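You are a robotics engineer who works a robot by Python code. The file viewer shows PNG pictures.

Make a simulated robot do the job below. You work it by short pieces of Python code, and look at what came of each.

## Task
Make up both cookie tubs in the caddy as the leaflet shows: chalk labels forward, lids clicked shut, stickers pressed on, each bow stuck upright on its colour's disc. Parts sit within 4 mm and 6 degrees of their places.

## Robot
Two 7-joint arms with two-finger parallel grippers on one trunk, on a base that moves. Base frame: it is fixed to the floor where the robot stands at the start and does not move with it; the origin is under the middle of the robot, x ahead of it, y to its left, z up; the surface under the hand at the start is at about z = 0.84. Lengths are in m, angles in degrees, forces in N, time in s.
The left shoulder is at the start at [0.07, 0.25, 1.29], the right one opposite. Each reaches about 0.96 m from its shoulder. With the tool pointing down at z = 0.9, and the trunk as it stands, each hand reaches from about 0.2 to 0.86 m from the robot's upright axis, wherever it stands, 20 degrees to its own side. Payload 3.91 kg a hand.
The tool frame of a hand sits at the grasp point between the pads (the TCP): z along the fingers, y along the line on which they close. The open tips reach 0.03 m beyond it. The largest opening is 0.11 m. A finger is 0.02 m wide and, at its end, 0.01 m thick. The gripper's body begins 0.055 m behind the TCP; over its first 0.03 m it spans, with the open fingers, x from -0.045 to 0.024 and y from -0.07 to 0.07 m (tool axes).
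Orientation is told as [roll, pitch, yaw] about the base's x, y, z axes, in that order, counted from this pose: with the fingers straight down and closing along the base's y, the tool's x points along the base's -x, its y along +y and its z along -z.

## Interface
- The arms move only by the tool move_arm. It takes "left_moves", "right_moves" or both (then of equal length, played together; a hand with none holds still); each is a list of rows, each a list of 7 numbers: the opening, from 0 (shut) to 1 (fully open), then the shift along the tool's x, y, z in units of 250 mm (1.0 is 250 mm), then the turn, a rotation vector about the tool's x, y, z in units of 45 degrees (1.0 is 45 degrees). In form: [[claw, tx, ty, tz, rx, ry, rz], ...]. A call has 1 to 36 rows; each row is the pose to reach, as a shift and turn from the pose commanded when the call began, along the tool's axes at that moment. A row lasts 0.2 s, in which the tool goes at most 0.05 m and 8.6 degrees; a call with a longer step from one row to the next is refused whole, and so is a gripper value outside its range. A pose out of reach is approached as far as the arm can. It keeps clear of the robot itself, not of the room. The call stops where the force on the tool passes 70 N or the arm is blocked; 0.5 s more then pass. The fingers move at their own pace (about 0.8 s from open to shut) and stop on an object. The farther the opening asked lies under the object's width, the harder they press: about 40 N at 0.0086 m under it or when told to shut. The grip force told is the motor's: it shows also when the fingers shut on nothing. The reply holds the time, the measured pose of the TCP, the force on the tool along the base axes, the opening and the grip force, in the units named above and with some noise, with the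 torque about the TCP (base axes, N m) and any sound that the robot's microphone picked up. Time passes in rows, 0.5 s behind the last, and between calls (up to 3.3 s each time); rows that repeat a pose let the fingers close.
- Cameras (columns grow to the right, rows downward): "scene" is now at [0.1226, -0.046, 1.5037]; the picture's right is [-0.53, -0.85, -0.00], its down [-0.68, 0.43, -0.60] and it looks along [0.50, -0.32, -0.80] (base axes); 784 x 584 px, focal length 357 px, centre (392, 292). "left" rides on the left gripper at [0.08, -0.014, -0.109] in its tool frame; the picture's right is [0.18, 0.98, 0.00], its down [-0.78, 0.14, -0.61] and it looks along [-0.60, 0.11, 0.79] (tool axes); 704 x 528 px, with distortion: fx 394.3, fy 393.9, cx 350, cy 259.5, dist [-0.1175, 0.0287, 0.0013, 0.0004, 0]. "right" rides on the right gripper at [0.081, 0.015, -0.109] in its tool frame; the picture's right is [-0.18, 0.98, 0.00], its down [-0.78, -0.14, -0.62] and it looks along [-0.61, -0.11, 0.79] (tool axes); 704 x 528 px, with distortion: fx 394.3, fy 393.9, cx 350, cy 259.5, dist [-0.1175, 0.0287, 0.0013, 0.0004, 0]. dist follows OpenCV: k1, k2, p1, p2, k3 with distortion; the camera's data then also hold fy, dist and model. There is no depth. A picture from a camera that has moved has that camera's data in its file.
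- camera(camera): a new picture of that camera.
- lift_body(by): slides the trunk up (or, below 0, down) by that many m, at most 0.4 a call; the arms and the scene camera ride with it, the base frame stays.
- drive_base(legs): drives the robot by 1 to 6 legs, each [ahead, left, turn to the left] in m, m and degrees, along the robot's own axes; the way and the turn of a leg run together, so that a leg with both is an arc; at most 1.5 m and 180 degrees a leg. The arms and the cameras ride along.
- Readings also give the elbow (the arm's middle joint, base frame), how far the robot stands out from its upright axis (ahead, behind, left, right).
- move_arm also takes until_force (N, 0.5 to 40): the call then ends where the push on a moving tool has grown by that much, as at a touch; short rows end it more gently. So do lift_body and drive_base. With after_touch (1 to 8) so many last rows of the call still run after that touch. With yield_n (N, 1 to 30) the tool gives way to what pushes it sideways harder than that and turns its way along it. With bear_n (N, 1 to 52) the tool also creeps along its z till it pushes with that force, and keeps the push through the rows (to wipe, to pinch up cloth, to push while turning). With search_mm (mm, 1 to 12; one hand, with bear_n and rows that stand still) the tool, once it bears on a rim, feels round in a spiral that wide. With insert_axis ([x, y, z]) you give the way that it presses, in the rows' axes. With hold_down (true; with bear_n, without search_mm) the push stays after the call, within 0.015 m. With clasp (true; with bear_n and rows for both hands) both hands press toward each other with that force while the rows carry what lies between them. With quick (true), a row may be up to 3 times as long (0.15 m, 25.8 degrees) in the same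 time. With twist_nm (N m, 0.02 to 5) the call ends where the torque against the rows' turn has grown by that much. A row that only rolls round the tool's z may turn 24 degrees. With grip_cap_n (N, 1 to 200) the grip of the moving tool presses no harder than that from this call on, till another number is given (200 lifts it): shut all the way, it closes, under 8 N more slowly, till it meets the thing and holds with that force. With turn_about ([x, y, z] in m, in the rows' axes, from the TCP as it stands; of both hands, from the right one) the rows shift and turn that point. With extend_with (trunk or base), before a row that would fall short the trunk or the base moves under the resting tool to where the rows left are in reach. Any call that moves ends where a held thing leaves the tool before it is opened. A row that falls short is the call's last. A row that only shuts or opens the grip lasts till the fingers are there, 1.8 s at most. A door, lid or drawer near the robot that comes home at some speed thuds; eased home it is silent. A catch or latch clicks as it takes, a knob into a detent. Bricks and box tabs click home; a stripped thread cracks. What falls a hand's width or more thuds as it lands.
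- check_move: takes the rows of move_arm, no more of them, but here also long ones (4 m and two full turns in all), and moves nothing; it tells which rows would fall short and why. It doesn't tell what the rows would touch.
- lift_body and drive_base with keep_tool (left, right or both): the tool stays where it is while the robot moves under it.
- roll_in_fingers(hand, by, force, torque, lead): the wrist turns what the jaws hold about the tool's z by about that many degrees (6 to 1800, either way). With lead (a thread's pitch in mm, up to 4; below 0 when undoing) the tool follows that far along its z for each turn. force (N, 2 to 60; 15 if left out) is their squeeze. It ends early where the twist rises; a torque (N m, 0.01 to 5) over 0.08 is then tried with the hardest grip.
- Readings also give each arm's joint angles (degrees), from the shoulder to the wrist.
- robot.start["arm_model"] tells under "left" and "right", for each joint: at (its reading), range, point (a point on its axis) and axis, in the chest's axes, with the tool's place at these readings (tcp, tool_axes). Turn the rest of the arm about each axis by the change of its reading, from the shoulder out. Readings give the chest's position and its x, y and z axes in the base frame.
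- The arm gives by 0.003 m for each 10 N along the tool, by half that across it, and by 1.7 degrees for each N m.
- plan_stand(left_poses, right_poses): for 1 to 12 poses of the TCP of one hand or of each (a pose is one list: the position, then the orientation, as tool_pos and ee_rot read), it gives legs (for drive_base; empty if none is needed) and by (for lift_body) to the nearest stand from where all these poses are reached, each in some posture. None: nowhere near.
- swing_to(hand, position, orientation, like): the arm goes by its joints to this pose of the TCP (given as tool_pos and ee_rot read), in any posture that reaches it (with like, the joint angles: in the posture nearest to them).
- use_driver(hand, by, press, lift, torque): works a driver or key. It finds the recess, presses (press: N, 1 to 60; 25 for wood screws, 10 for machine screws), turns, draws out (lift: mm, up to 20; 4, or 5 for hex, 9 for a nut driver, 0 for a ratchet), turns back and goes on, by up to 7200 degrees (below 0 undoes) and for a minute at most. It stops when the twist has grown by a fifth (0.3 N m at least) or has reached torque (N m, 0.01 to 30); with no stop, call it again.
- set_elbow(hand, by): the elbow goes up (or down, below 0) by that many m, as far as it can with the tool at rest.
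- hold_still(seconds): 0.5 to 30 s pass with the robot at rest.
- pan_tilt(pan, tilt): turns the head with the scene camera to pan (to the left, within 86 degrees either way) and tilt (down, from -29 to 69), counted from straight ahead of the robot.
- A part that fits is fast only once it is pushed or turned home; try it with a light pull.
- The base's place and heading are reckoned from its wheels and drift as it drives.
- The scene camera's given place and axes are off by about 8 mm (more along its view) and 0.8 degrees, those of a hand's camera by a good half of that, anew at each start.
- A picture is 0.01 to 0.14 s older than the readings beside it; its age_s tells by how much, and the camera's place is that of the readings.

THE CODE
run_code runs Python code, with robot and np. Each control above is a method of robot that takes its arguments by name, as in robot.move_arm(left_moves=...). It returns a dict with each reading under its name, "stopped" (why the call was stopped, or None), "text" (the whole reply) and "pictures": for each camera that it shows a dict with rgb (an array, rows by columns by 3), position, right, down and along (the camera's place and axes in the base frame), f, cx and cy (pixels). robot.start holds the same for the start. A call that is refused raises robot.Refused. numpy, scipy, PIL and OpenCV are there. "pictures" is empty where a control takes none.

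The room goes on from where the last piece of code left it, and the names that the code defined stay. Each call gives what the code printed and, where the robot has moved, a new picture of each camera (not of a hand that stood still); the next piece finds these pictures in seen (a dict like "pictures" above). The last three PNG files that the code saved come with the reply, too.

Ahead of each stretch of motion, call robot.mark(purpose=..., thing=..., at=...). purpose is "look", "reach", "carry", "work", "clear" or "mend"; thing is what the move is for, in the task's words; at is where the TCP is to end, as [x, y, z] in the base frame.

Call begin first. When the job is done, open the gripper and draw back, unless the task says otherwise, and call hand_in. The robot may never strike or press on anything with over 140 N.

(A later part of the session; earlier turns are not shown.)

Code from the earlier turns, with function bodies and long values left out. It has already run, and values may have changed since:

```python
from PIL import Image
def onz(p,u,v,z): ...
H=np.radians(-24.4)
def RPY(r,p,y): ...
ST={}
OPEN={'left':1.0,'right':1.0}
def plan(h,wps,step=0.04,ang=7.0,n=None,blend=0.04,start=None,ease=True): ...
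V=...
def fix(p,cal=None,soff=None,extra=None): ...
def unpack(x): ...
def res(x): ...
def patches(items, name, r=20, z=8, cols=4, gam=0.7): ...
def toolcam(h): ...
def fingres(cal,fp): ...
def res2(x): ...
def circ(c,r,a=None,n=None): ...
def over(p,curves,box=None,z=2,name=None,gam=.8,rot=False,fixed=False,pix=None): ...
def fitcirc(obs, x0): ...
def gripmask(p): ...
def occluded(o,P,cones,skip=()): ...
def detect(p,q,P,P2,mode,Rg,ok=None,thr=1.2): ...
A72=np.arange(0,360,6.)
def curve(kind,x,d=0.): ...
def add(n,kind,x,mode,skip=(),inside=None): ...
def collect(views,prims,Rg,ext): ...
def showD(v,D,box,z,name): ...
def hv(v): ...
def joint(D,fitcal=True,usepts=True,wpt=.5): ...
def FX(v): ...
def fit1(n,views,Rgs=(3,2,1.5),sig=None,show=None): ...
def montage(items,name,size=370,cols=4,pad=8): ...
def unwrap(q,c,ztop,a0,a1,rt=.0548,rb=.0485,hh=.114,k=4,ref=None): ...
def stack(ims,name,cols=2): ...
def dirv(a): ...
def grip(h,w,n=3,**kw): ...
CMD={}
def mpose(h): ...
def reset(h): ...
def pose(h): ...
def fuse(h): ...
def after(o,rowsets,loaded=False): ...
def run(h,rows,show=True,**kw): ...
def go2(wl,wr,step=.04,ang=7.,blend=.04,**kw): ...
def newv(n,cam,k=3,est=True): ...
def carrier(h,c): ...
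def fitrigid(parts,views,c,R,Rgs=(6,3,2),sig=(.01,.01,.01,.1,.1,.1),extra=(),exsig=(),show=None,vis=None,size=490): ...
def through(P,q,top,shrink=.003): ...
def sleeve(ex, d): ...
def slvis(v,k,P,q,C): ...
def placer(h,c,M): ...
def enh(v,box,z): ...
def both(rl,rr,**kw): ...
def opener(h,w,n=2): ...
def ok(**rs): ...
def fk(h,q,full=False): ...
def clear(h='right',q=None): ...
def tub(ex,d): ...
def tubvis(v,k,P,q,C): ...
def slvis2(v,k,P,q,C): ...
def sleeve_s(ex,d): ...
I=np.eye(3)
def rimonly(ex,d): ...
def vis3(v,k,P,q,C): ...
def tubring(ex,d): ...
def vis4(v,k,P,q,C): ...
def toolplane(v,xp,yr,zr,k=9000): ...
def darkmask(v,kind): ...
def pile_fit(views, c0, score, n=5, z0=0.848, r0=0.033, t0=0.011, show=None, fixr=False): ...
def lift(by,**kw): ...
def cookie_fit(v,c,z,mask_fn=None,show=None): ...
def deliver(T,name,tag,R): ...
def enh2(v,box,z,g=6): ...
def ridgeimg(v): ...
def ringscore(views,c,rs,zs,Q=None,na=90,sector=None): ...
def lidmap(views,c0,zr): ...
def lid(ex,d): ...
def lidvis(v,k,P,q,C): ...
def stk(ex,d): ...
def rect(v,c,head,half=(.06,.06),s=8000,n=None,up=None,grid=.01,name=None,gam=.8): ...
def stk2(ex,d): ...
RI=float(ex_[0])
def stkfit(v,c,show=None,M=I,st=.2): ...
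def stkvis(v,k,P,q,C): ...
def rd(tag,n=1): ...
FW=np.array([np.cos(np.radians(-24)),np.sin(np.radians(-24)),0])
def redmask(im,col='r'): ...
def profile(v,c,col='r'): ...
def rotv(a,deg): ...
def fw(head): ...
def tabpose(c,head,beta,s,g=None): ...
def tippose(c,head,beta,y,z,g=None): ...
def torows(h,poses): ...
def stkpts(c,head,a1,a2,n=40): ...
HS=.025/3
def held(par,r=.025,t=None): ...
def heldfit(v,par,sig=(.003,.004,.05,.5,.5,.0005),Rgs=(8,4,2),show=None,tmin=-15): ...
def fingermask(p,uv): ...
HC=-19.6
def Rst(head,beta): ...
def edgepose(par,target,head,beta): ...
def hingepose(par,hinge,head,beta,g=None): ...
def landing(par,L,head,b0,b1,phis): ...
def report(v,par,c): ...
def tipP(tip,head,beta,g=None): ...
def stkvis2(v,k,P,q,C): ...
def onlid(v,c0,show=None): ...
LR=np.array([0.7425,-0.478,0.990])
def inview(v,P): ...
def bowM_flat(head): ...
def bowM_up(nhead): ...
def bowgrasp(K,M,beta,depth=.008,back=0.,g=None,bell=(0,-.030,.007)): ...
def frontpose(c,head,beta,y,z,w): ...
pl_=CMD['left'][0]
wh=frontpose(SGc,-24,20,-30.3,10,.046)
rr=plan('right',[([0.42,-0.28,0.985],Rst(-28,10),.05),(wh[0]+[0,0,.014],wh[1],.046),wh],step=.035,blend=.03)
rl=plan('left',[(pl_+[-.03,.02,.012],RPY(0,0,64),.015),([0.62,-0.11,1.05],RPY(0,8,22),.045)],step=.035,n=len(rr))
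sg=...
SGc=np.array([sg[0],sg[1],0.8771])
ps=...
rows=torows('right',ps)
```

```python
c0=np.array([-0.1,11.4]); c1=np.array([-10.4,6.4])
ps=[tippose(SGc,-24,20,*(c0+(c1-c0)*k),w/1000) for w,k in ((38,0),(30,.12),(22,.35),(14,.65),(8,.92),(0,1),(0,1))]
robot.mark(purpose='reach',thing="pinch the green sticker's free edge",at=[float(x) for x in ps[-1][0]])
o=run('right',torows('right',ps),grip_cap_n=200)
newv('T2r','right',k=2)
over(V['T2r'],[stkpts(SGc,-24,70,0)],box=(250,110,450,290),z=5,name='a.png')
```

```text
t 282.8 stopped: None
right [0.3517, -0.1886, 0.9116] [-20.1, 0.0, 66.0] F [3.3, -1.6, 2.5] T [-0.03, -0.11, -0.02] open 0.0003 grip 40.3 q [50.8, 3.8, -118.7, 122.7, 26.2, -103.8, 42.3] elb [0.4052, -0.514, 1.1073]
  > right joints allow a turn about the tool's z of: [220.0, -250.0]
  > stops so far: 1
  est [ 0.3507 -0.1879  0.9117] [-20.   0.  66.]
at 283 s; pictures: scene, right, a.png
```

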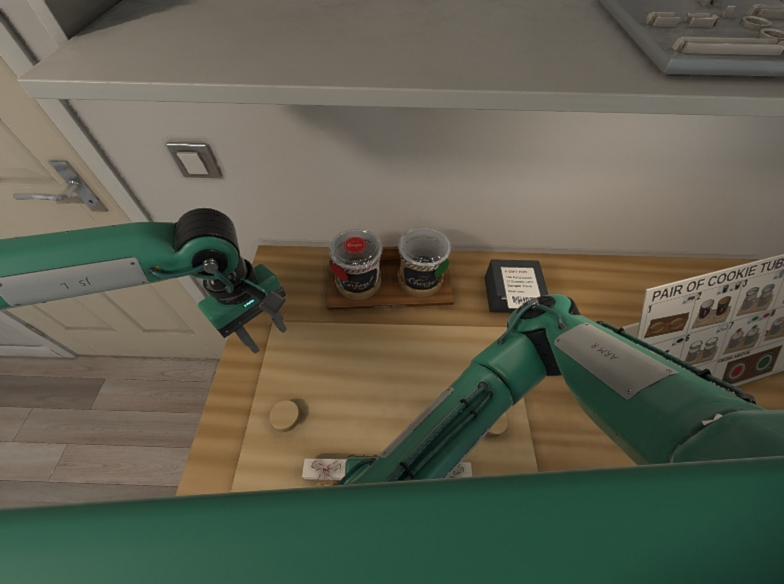

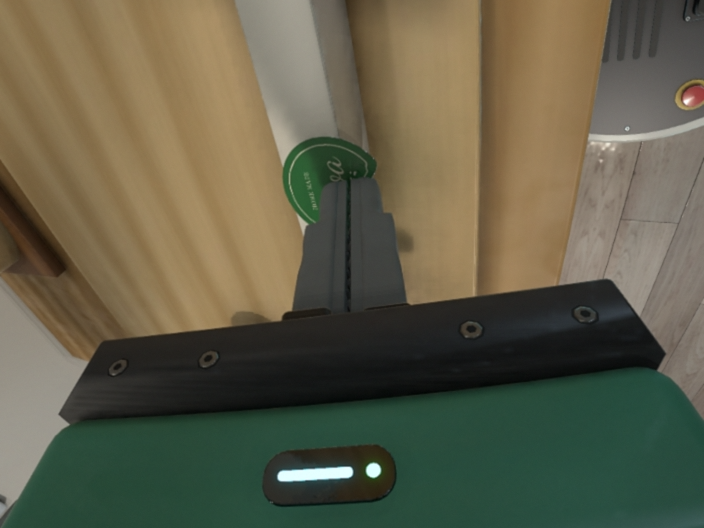

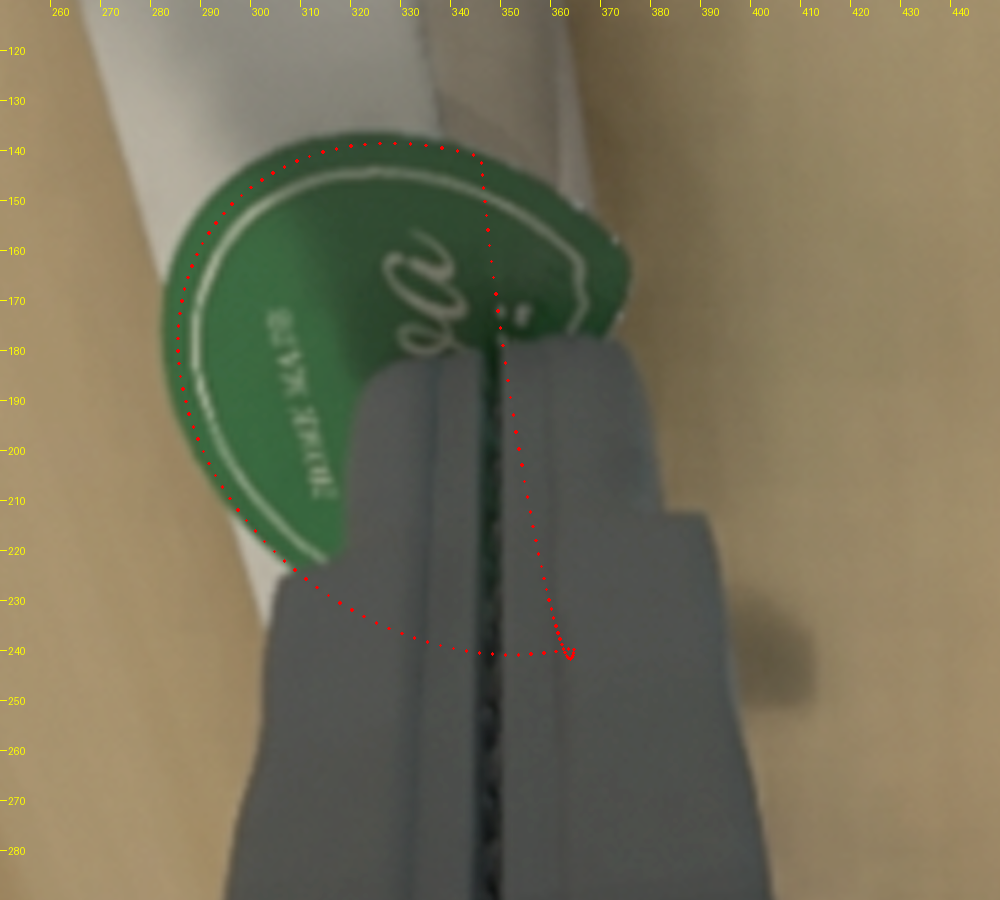

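```python
robot.mark(purpose='mend',thing="lift the green sticker's free edge",at=[float(x) for x in frontpose(SGc,-24,20,-16,-1,.056)[0]])
ps=[tippose(SGc,-24,20,-10,10,.004),tippose(SGc,-24,20,-9,16,.02),tippose(SGc,-24,20,-7,22,.04),frontpose(SGc,-24,20,-30.5,11,.056),frontpose(SGc,-24,20,-30,8,.056)]
o=run('right',torows('right',ps),grip_cap_n=20)
newv('T3r','right',k=2)
sg,M_,_=fitrigid(stk2,['T3r'],SGc,I,extra=[RI],exsig=[1e-5],sig=(.01,.01,.005,.002,.002,1e-4),Rgs=(6,3,2),show='a.png',size=700)
```

```text
t 284.1 stopped: None
right [0.3574, -0.1915, 0.9225] [-20.2, -0.2, 65.9] F [0.7, 0.1, 0.1] T [0.0, 0.01, 0.04] open 0.0563 grip 0.1 q [51.6, 4.3, -117.4, 123.9, 27.1, -104.4, 41.8] elb [0.405, -0.5181, 1.1124]
  > right joints allow a turn about the tool's z of: [220.0, -250.0]
  > stops so far: 1
  est [ 0.357  -0.1909  0.9228] [-20.1  -0.   66. ]
c [ 0.3715 -0.1951  0.8762] axis [-0.     -0.0002  1.    ] heading -0.0 ex [0.0215] sd mm/deg [0.3 0.2 0.5] [0.1 0.1 0. ] [0.] cost 25.2 [('T3r', 0, 31), ('T3r', 1, 14)]
at 284 s; pictures: scene, right, a.png
```

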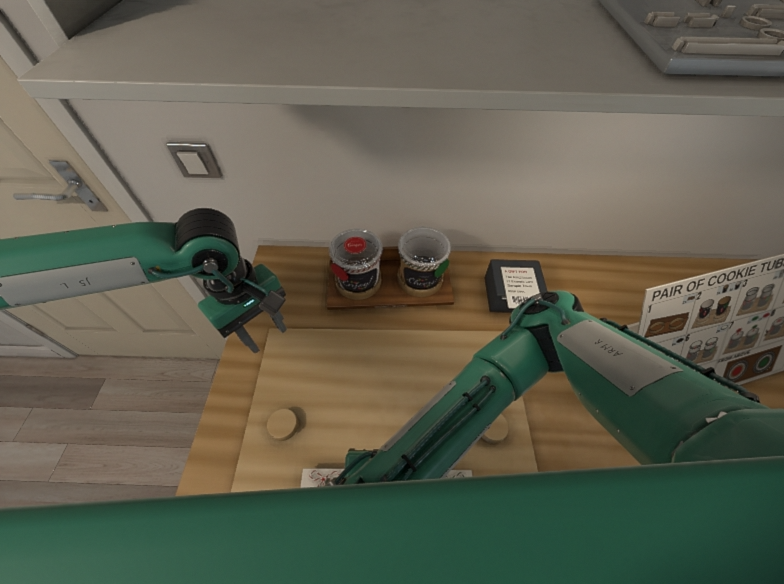

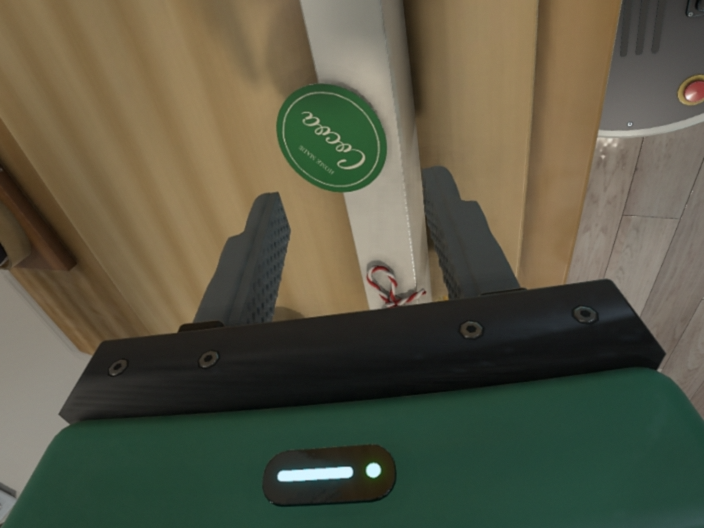

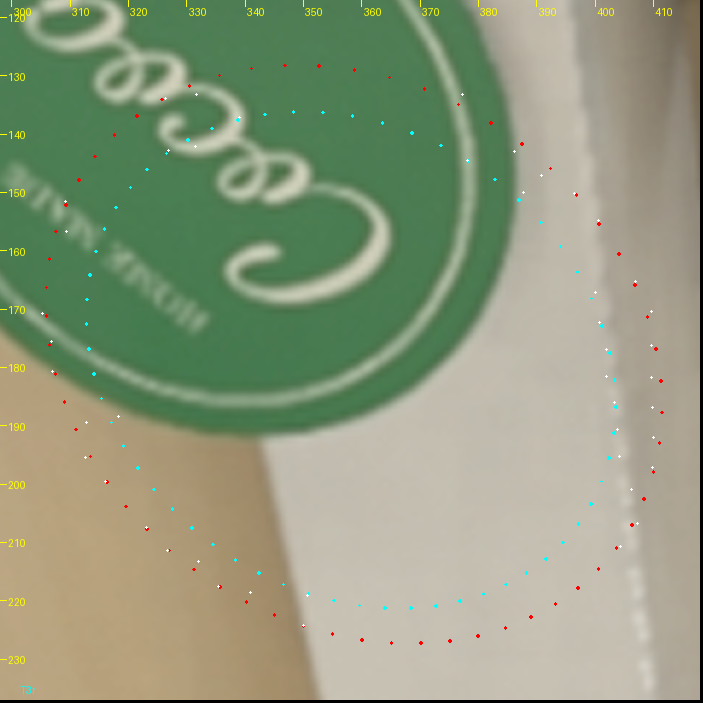

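```python
newv('T4r','right',k=3); newv('T4s','scene',k=3)
q=FX('T4r'); c0=onz(q,np.array([[332,138.]]),0.877)[0] if True else None
print(c0)
sg,M_,_=fitrigid(stk2,['T4r'],c0,I,extra=[RI],exsig=[1e-5],sig=(.02,.02,.02,.5,.5,1e-4),Rgs=(9,6,3,2),show='a.png',size=700)
rect('T4r',np.array([sg[0],sg[1],0.8765]),-24,half=(.07,.05),s=8000,name='b.png')
```

```text
Traceback (most recent call last):
  File "code143", line 2, in <module>
    q=FX('T4r'); c0=onz(q,np.array([[332,138.]]),0.877)[0] if True else None
                    ~~~^^^^^^^^^^^^^^^^^^^^^^^^^^^^^^^^
TypeError: onz() missing 1 required positional argument: 'z'
at 284 s; pictures: none, as the robot has not moved
```

```python
c0=onz(q,332,138.,0.877); print(c0)
sg,M_,_=fitrigid(stk2,['T4r'],c0,I,extra=[RI],exsig=[1e-5],sig=(.02,.02,.02,.5,.5,1e-4),Rgs=(9,6,3,2),show='a.png',size=700)
rect('T4r',np.array([sg[0],sg[1],0.8765]),-24,half=(.07,.05),s=8000,name='b.png')
Image.fromarray(V['T4r']['rgb']).resize((1408,1056),Image.BICUBIC).save('c.png')
```

```text
[ 0.3694 -0.2175  0.877 ]
c [ 0.3706 -0.2168  0.8788] axis [0.0104 0.0476 0.9988] heading -0.0 ex [0.0215] sd mm/deg [0.3 0.1 0.4] [0.4 0.5 0. ] [0.] cost 2.7 [('T4r', 0, 58), ('T4r', 1, 60)]
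at 284 s; pictures: a.png, b.png, c.png
```

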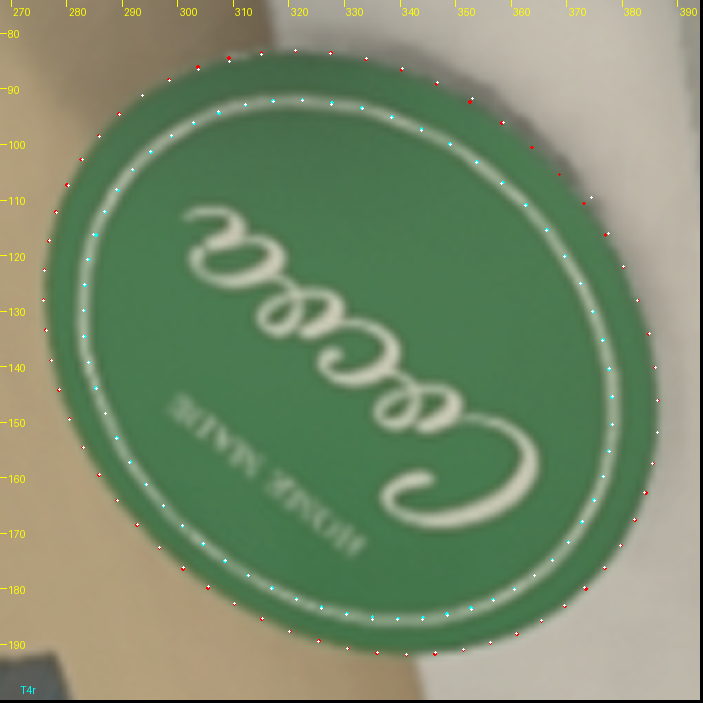

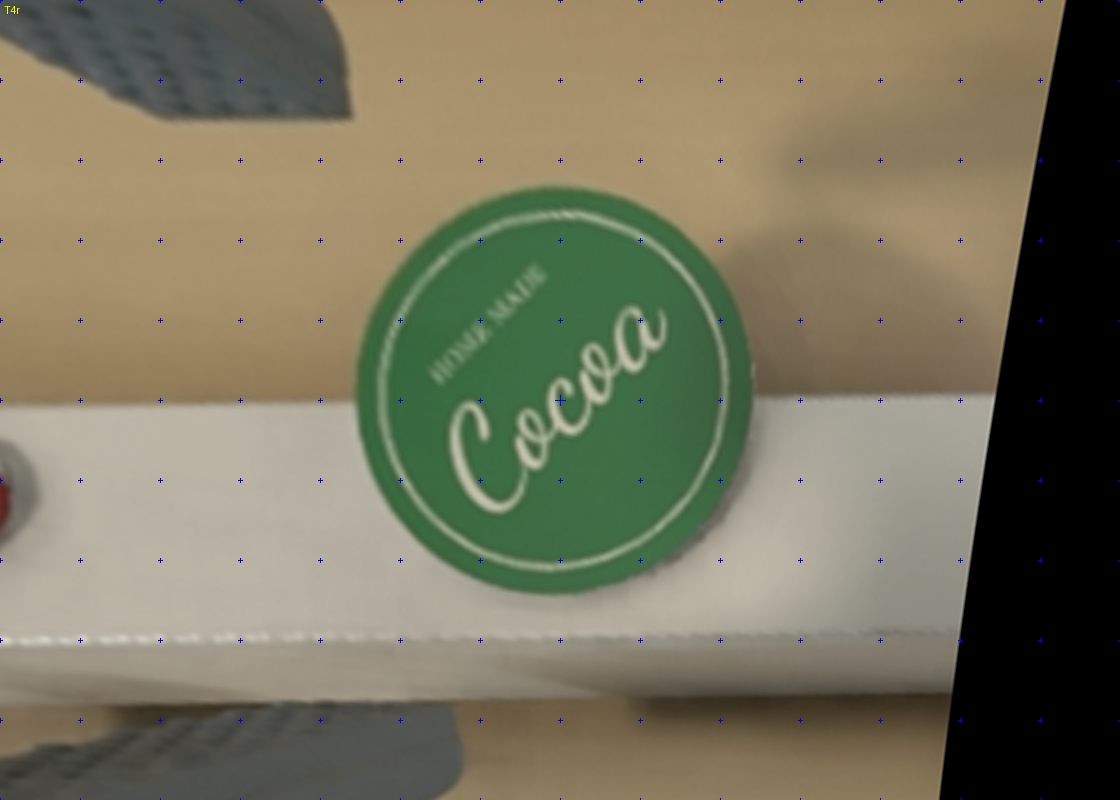

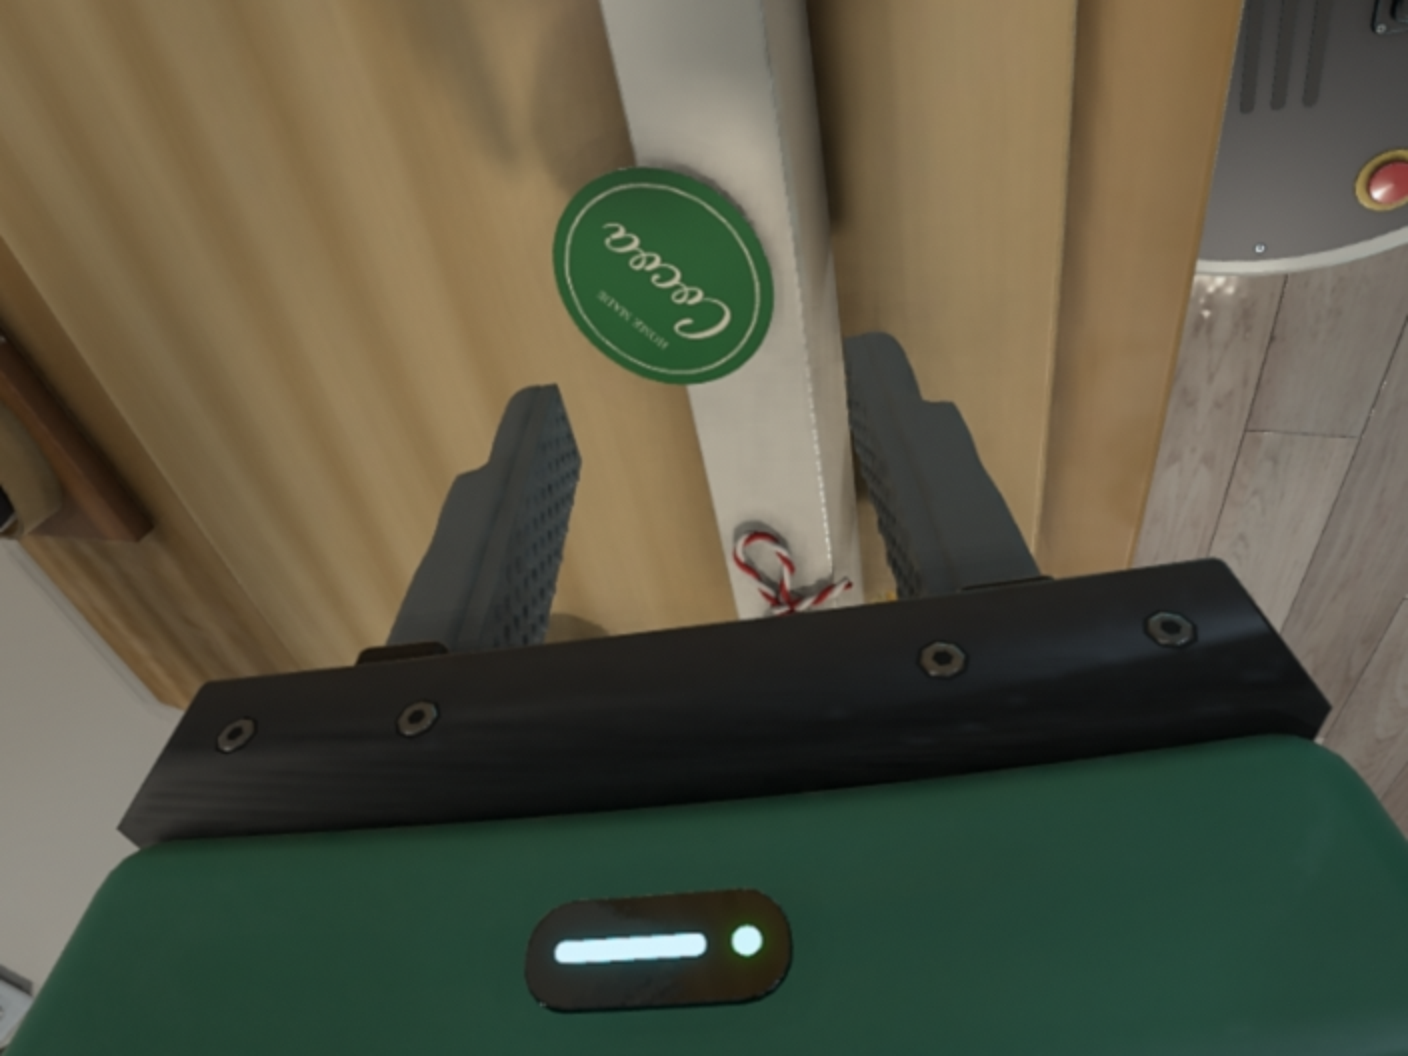

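```python
def flatmodel(ex,d):
    out=[]
    for r_,m in ((.025,'edge'),(RI,(1,.8))):
        t=np.radians(A72+d); x=r_*np.cos(t); y=r_*np.sin(t); a1,a2=ex[0]*10,ex[1]*10
        yy=np.where(y>HS,HS+(y-HS)*np.cos(a2),np.where(y<-HS,-HS+(y+HS)*np.cos(a1),y)); zz=np.where(y>HS,(y-HS)*np.sin(a2),np.where(y<-HS,-(y+HS)*np.sin(a1),0))
        out.append((np.stack([x,yy,zz],1),m))
    return out
HG=20.2
sg,M_,ex_=fitrigid(flatmodel,['T4r'],[0.370,-0.217,0.877],bowM_flat(HG),extra=[.01,0],exsig=[.03,.03],sig=(.01,.01,.01,.1,.1,1e-4),Rgs=(4,3,2))
print('flap angles',np.degrees(ex_*10))
SG2=sg.copy()
def backpose(c,head,beta,y,z,w):
    """lower (far) fingertip, pad side, at y,z mm from the sticker's centre; hand leans away by beta"""
    b=np.radians(beta); return tippose(c,head,-beta,y-w*500*np.cos(b),z+w*500*np.sin(b),w)
for h in ('left','right'):
  for beta in (45,50,55):
    b=np.radians(beta); ax=np.array([np.sin(b),np.cos(b)]); n=np.array([-np.cos(b),np.sin(b)])
    t0=np.array([25,0])-10.7*ax-3*n
    w1=backpose(SG2,HG,beta,*(t0+30*ax),.026); w2=backpose(SG2,HG,beta,*t0,.026)
    wl=tipP(LR+fw(HC)*.008+[0,0,.06],HC,-6); wl2=tipP(LR+fw(HC)*.008,HC,0)
    rows=plan(h,[(w1[0]+[0.02,0,.05],Rst(HG-10,-beta+15),None),w1,w2,(w2[0]+[0,0,.06],None,None),wl,wl2],step=.07,ang=14,blend=.005,ease=False)
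    print(h,beta,end=' '); ok(**{h:rows})
```

```text
c [ 0.3707 -0.2168  0.8787] axis [0.0017 0.0439 0.999 ] heading -69.8 ex [ 0.0001 -0.0023] sd mm/deg [0.3 0.1 0.6] [1.  2.3 0. ] [8.5 5.9] cost 2.8 [('T4r', 0, 57), ('T4r', 1, 60)]
flap angles [ 0.0603 -1.332 ]
left 45 {'left': 16} every row is in reach
left 50 {'left': 16} every row is in reach
left 55 {'left': 17} every row is in reach
right 45 {'right': 15} every row is in reach
right 50 {'right': 15} every row is in reach
right 55 {'right': 15} every row is in reach
at 284 s; pictures: scene
```

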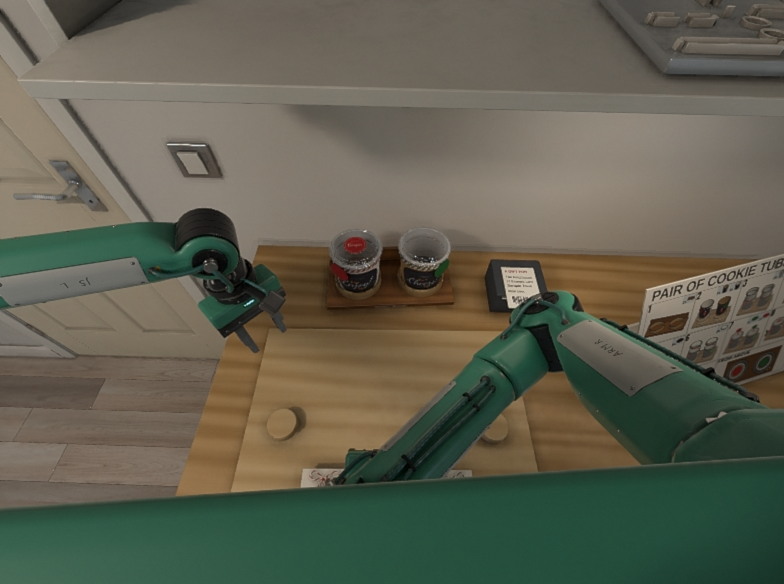

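```python
beta=50; b=np.radians(beta); ax=np.array([np.sin(b),np.cos(b)]); nrm=np.array([-np.cos(b),np.sin(b)])
t0=np.array([25,0])-10.7*ax-3*nrm
SG2=np.array([0.3705,-0.2170,0.878])
w1=backpose(SG2,HG,beta,*(t0+32*ax),.026)
pr=CMD['right'][0]
rr=plan('right',[(pr+FW*.012+[0,0,.035],Rst(-26,14),.05),([0.40,-0.33,1.0],RPY(0,0,30),.045),([0.40,-0.45,1.02],RPY(0,14,-12),.045)],step=.04,ang=8,blend=.03)
rl=plan('left',[(w1[0]-w1[1][:,2]*.05+[0,0,.01],Rst(HG-12,-beta+10),.03),w1],step=.035,ang=7.5,blend=.03)
rl=[[OPEN['left'],0,0,0,0,0,0]]*2+rl
n=max(len(rl),len(rr)); print(len(rl),len(rr))
if ok(left=rl+[rl[-1]]*(n-len(rl)),right=rr+[rr[-1]]*(n-len(rr))):
    robot.mark(purpose='mend',thing='take the green sticker by its overhanging strip',at=[float(x) for x in w1[0]])
    o=both(rl,rr); print(clear('right'),clear('left'))
    newv('U0l','left'); newv('U0r','right',k=2)
    sg,M_,ex_=fitrigid(flatmodel,['U0l'],SG2,bowM_flat(HG),extra=[0,0],exsig=[.03,.03],sig=(.01,.01,.01,.1,.1,1e-4),Rgs=(9,5,3,2),show='a.png',size=700); print(np.degrees(ex_*10))
```

```text
17 13
{'left': 17, 'right': 17} every row is in reach
t 288.9 stopped: None
left [0.4251, -0.1971, 0.9188] [49.8, -0.1, 110.0] F [0.2, -0.3, -0.2] T [0.01, 0.0, 0.0] open 0.0266 grip 0.1 q [49.7, 38.4, -95.5, 110.0, -79.6, 58.2, 6.3] elb [0.5955, 0.2036, 1.1573]
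right [0.4003, -0.4504, 1.0193] [-0.1, 14.1, -11.9] F [0.0, -0.1, -0.9] T [0.0, 0.01, -0.01] open 0.0453 grip 0.1 q [52.0, 50.7, -77.2, 129.5, 73.9, -96.5, 69.0] elb [0.2243, -0.7569, 1.2055]
  > left joints allow a turn about the tool's z of: [180.0, -210.0]
  > right joints allow a turn about the tool's z of: [110.0, -240.0]
  > stops so far: 1
  est left [ 0.4249 -0.197   0.9187] [ 49.9  -0.  110.1]
  est right [ 0.4001 -0.4501  1.0198] [ -0.  14. -12.]
(np.float64(0.166), np.float64(0.198)) (np.float64(0.593), np.float64(0.317))
c [ 0.3685 -0.2175  0.8792] axis [-0.0083  0.0419  0.9991] heading -69.8 ex [ 0.0011 -0.0062] sd mm/deg [0.7 0.1 0.4] [0.7 1.2 0. ] [3.9 4.2] cost 4.2 [('U0l', 0, 60), ('U0l', 1, 60)]
[ 0.629  -3.5741]
at 289 s; pictures: scene, right, left, a.png
```

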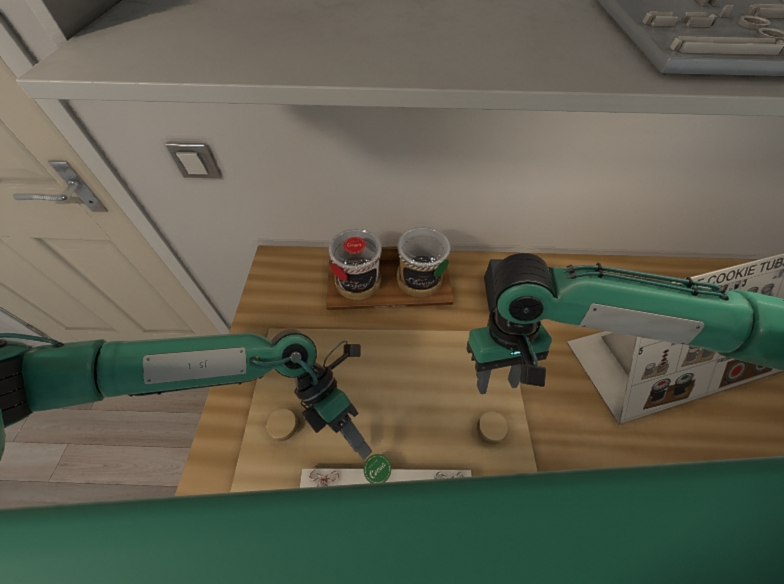

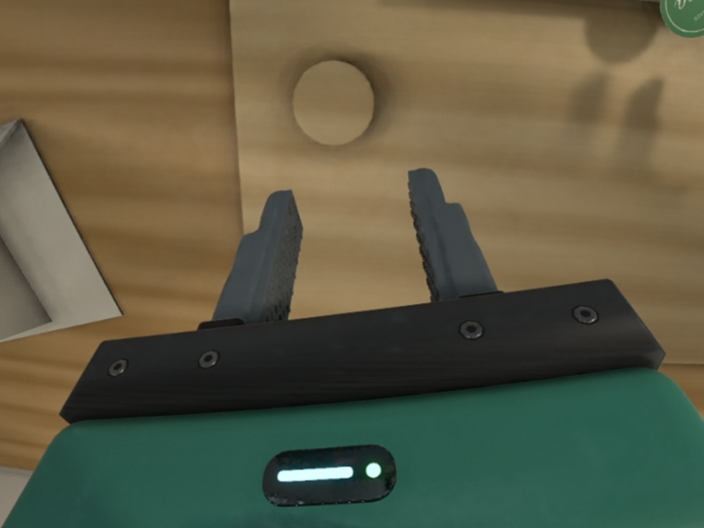

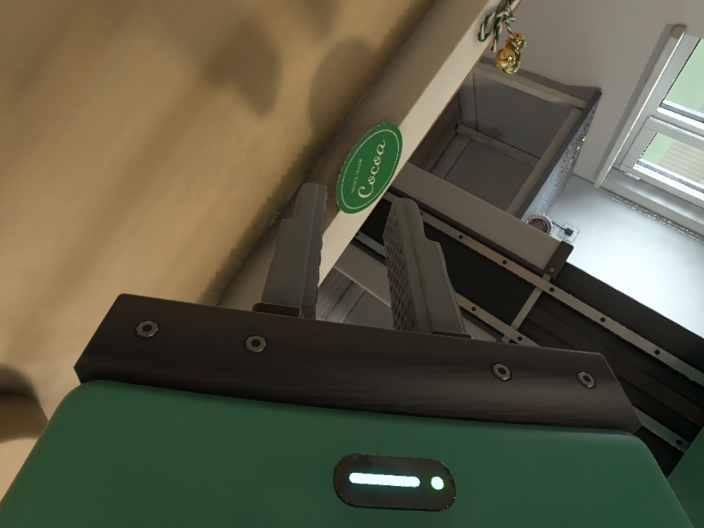

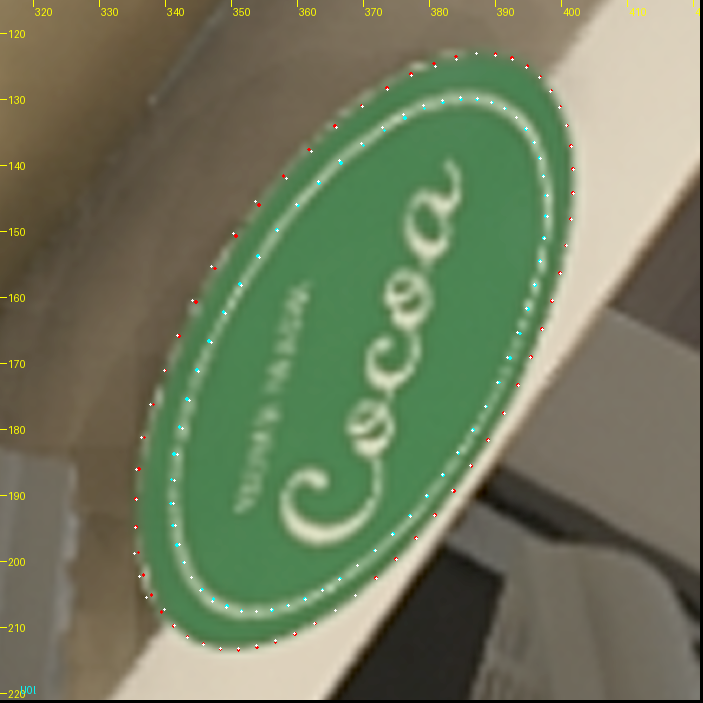

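```python
SG2=np.array([0.3690,-0.2173,0.8790])
t0=np.array([25,-1.2])-11*ax-3*nrm
ps=[backpose(SG2,HG,beta,*(t0+k*ax),.026) for k in (29,22,14,7,2,0)]
robot.mark(purpose='reach',thing='green sticker',at=[float(x) for x in ps[-1][0]])
o=run('left',torows('left',ps),grip_cap_n=20)
newv('U1l','left',k=3)
sg,M_,ex_=fitrigid(flatmodel,['U1l'],SG2,M_,extra=ex_,exsig=[.01,.01],sig=(.005,.005,.005,.02,.02,1e-4),Rgs=(6,3,2)); print(np.degrees(ex_*10))
tp,tR=V['U1l']['tp'],V['U1l']['tR']
E=sg+M_@np.array([0,HS+2*HS*np.cos(ex_[1]*10),2*HS*np.sin(ex_[1]*10)]); Hh=sg+M_@np.array([0,HS,0])
print('edge in tool',(tR.T@(E-tp)*1000).round(1),'hinge',(tR.T@(Hh-tp)*1000).round(1))
over(V['U1l'],[stkpts(sg,HG,0,np.degrees(ex_[1]*10))],box=(270,110,450,290),z=5,name='a.png')
```

```text
t 290.5 stopped: None
left [0.4006, -0.2045, 0.8966] [49.8, -0.1, 110.0] F [-0.4, -0.7, 0.6] T [0.01, -0.01, 0.02] open 0.0266 grip 0.1 q [47.3, 36.1, -97.0, 108.9, -82.9, 55.7, 7.6] elb [0.5904, 0.1911, 1.1402]
  > left joints allow a turn about the tool's z of: [180.0, -210.0]
  > stops so far: 1
  est [ 0.4002 -0.2055  0.8974] [ 49.9  -0.  110.1]
c [ 0.3686 -0.2176  0.8795] axis [-0.0048  0.0446  0.999 ] heading -69.8 ex [ 0.001  -0.0045] sd mm/deg [0.5 0.1 0.3] [0.4 0.7 0. ] [2.6 2.5] cost 5.5 [('U1l', 0, 50), ('U1l', 1, 49)]
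[ 0.5932 -2.5502]
edge in tool [ 0.5 -8.8 19. ] hinge [ 0.5  2.6 31.1]
at 290 s; pictures: scene, left, a.png
```

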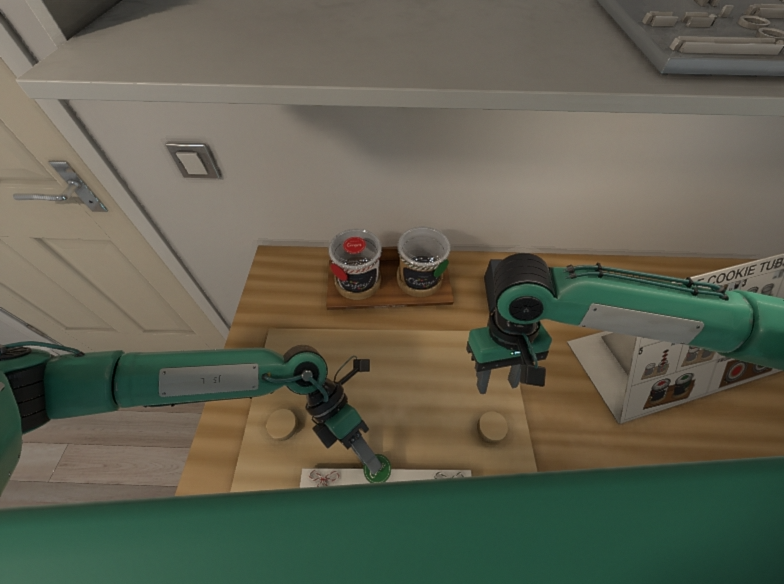

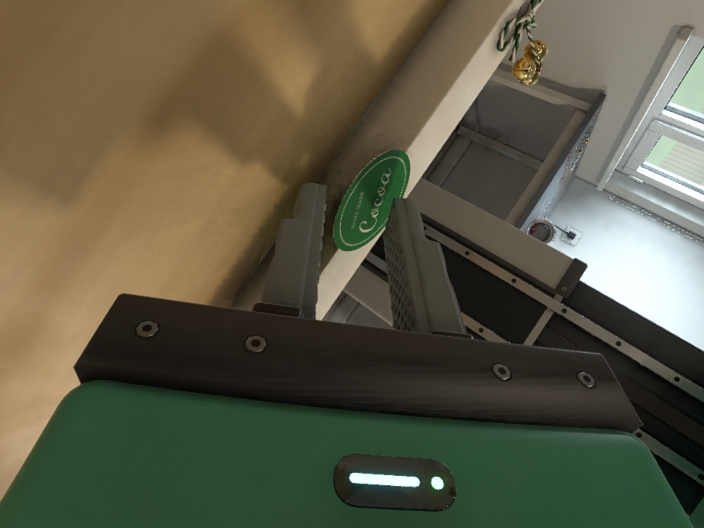

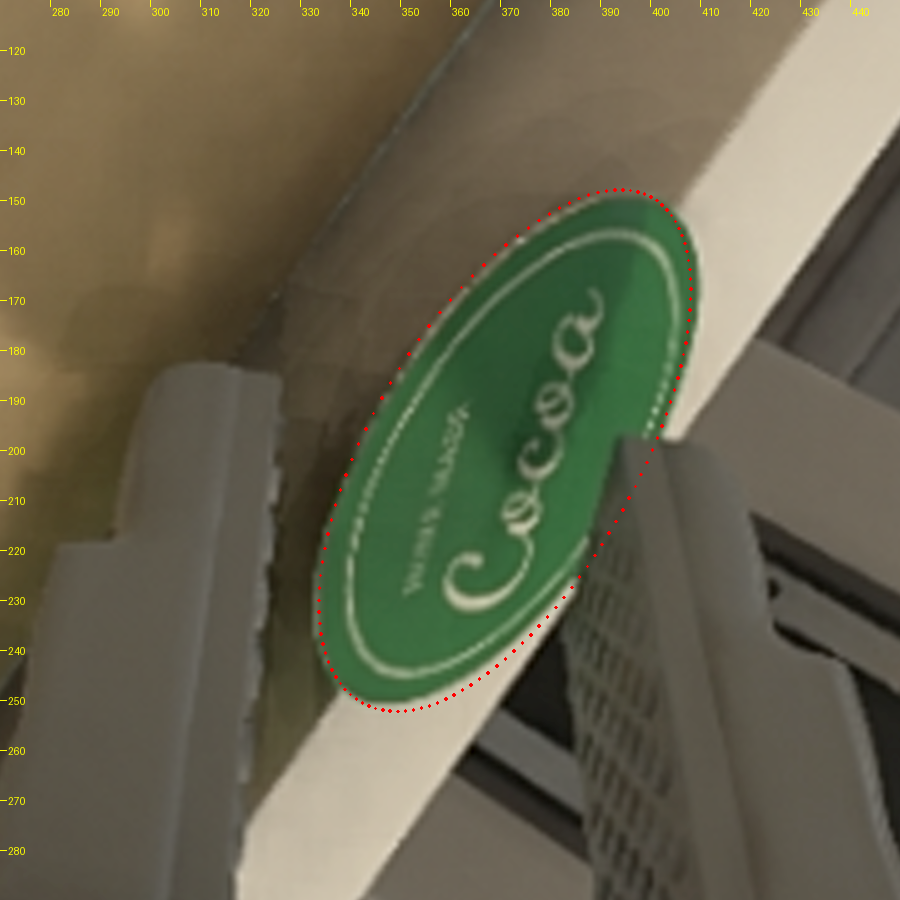

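```python
rows=[[w/110,0,2.6*ky/250,-4.9*kz/250,0,0,0] for w,ky,kz in ((21,.5,0),(16,1,.15),(11,1,.45),(6,1,.8),(0,1,1),(0,1,1))]
o=run('left',rows)
newv('U2l','left',k=3)
over(V['U2l'],[],box=(270,110,450,290),z=5,name='a.png')
```

```text
t 296.6 stopped: None
left [0.4022, -0.2047, 0.9022] [50.2, 0.1, 110.0] F [0.5, 0.3, 0.1] T [0.01, -0.01, 0.05] open 0.0006 grip 9.5 q [47.5, 36.4, -96.6, 109.3, -82.2, 56.1, 7.4] elb [0.59, 0.1938, 1.1431]
  > left joints allow a turn about the tool's z of: [180.0, -210.0]
  > stops so far: 1
  est [ 0.4022 -0.2048  0.9025] [ 50.    0.  110.1]
at 297 s; pictures: scene, left, a.png
```

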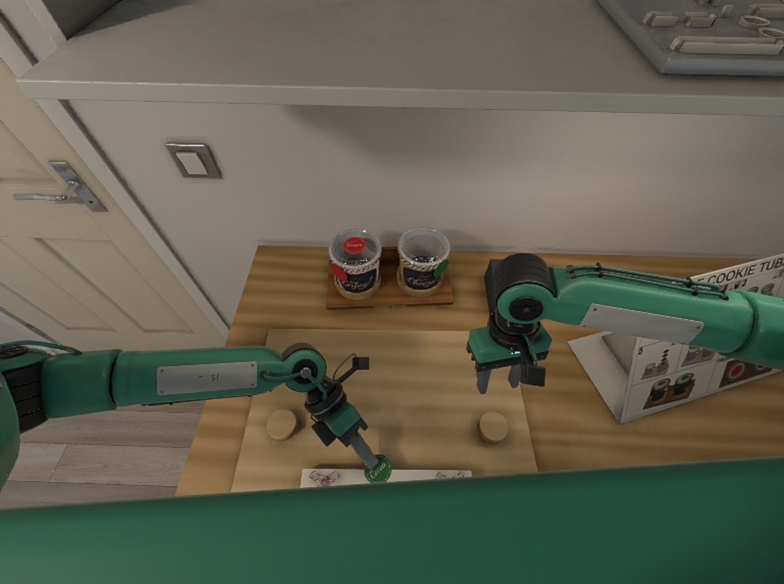

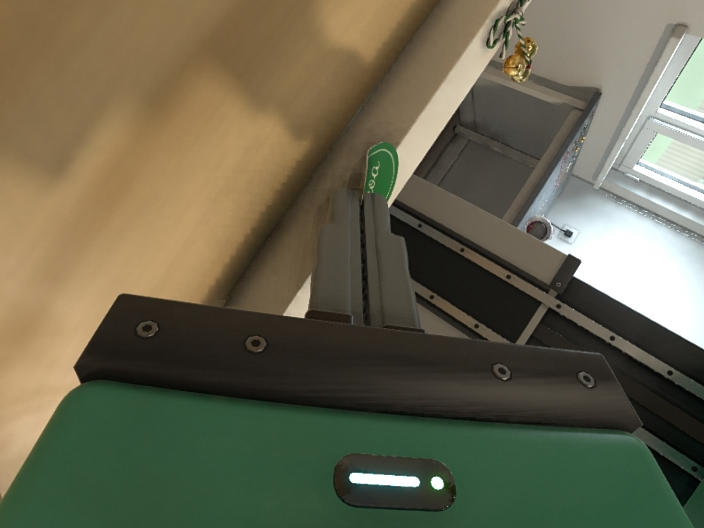

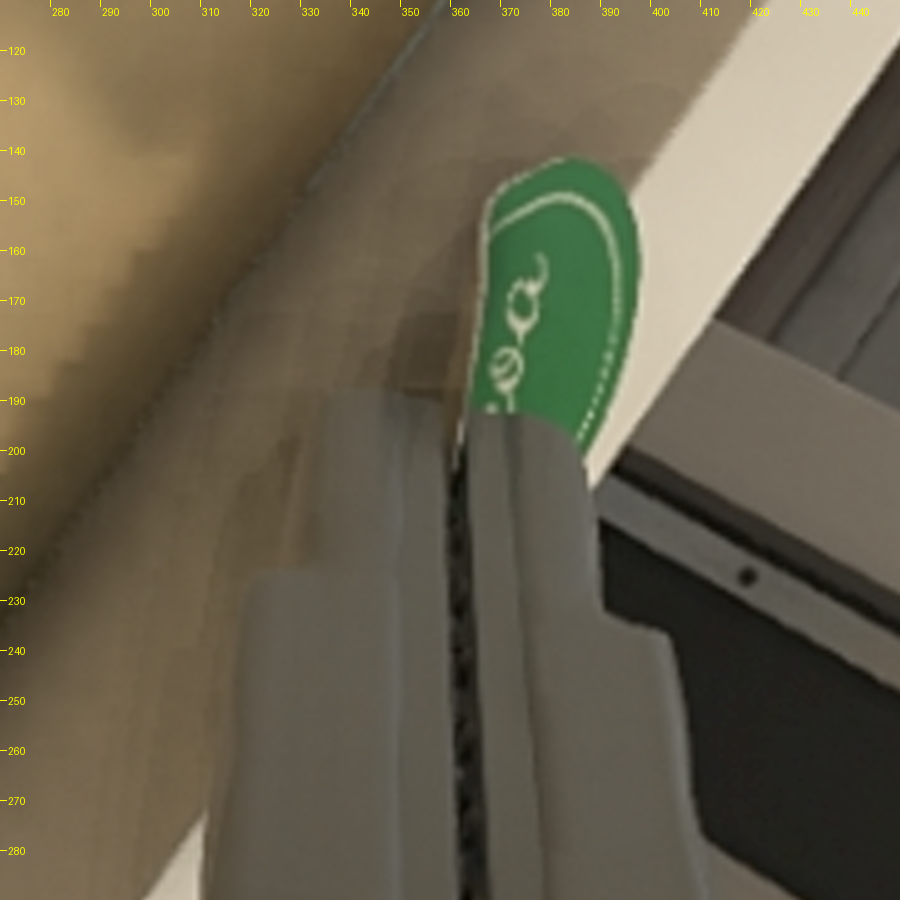

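```python
p,R=CMD['left']
robot.mark(purpose='carry',thing='green sticker',at=[0.752,-0.481,1.03])
o=run('left',torows('left',[(p+[0,0,z/1000],R,None) for z in (1.5,3.5,6,10,15,20)]),until_force=4)
newv('U3l','left',k=3)
over(V['U3l'],[],box=(270,110,450,290),z=5,name='a.png')
```

```text
t 298.3 stopped: None
left [0.4027, -0.2042, 0.9219] [50.1, 0.0, 110.0] F [0.3, 0.2, 0.6] T [0.02, 0.01, -0.02] open 0.0006 grip 9.3 q [48.9, 37.2, -96.0, 112.0, -82.1, 56.7, 9.7] elb [0.5947, 0.1989, 1.147]
  > left joints allow a turn about the tool's z of: [180.0, -210.0]
  > stops so far: 1
  est [ 0.4023 -0.2046  0.9223] [ 50.    0.  110.1]
at 298 s; pictures: scene, left, a.png
```

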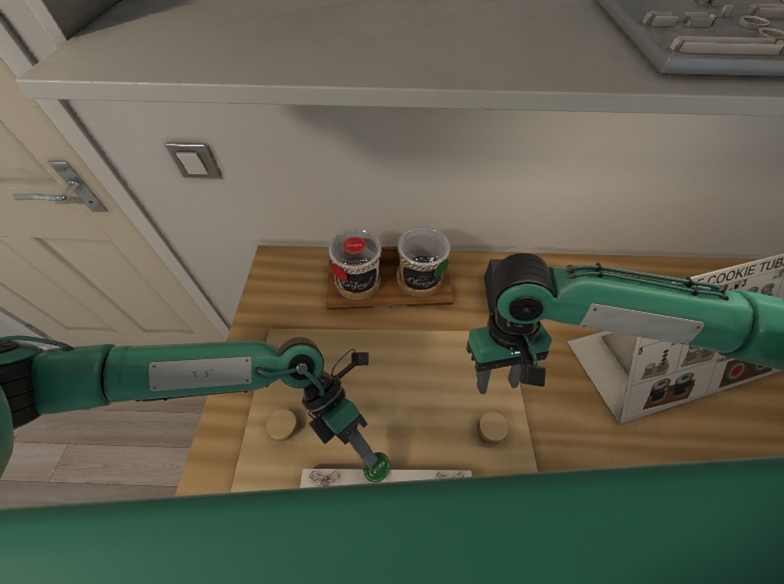

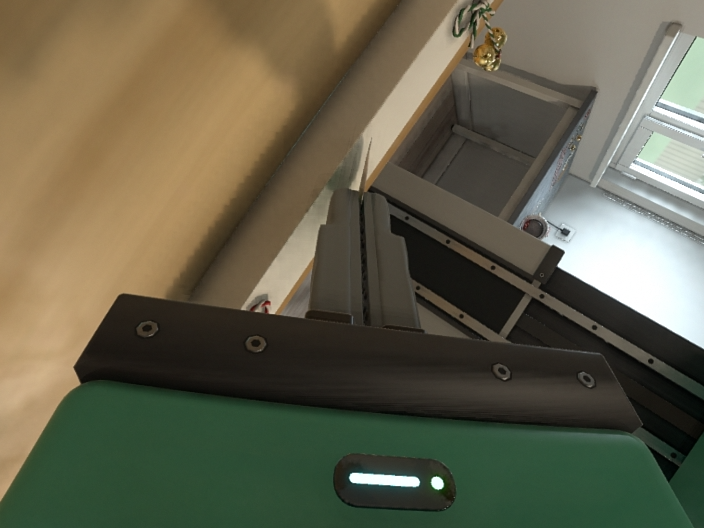

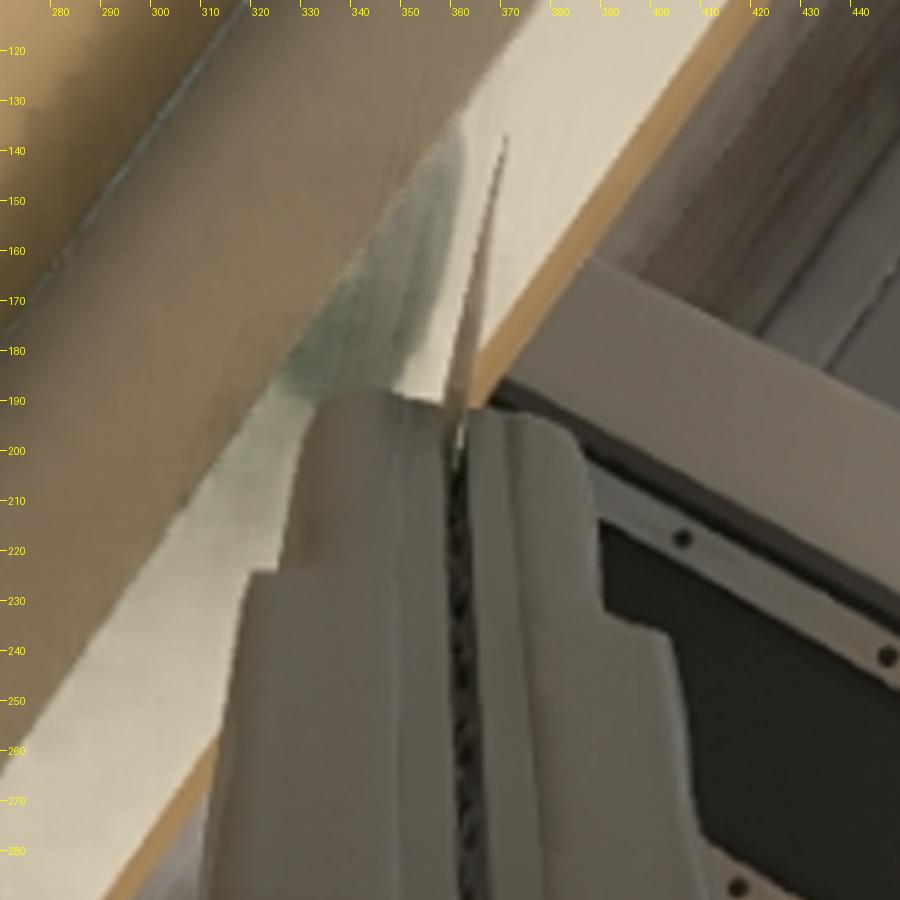

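```python
parG=heldfit('U2l',[0,.006,0,np.radians(-36),np.radians(-4),0],sig=(.003,.003,.05,.3,.3,.0005),Rgs=(6,3,2),show='a.png',tmin=-10)
p_,R_,pts=fk('left',ST['left_joint angles'],True); print([round(float(np.linalg.norm(x-p_)),3) for x in pts])
Uw=np.array([np.cos(H),np.sin(H),0]); print('lid u',LR@Uw)
a=rect('S12l',np.array([0.87,-0.37,0.84]),-24.4,half=(.2,.15),s=2500,grid=.05); print('centre u',np.array([0.87,-0.37,0.84])@Uw)
b=rect('P2r',np.array([0.83,-0.52,0.84]),-24.4,half=(.2,.15),s=2500,grid=.05); print('centre u',np.array([0.83,-0.52,0.84])@Uw)
im=Image.new('RGB',(1000,1500)); im.paste(a,(0,0)); im.paste(b,(0,750)); im.save('b.png')
```

```text
x0,s,y0 mm [-0.1  6.5  0.2] psi,a1,a2 [  0.9 -33.4  -6.6] sd [0.8 2.2 0.4] [1.4 1.7 3.1] cost 2.5 [27, 27]
[0.507, 0.533, 0.496, 0.5, 0.39, 0.19, 0.135]
lid u 0.8736465356047175
centre u 0.9451434239364546
centre u 0.9706817419778887
at 298 s; pictures: a.png, b.png
```

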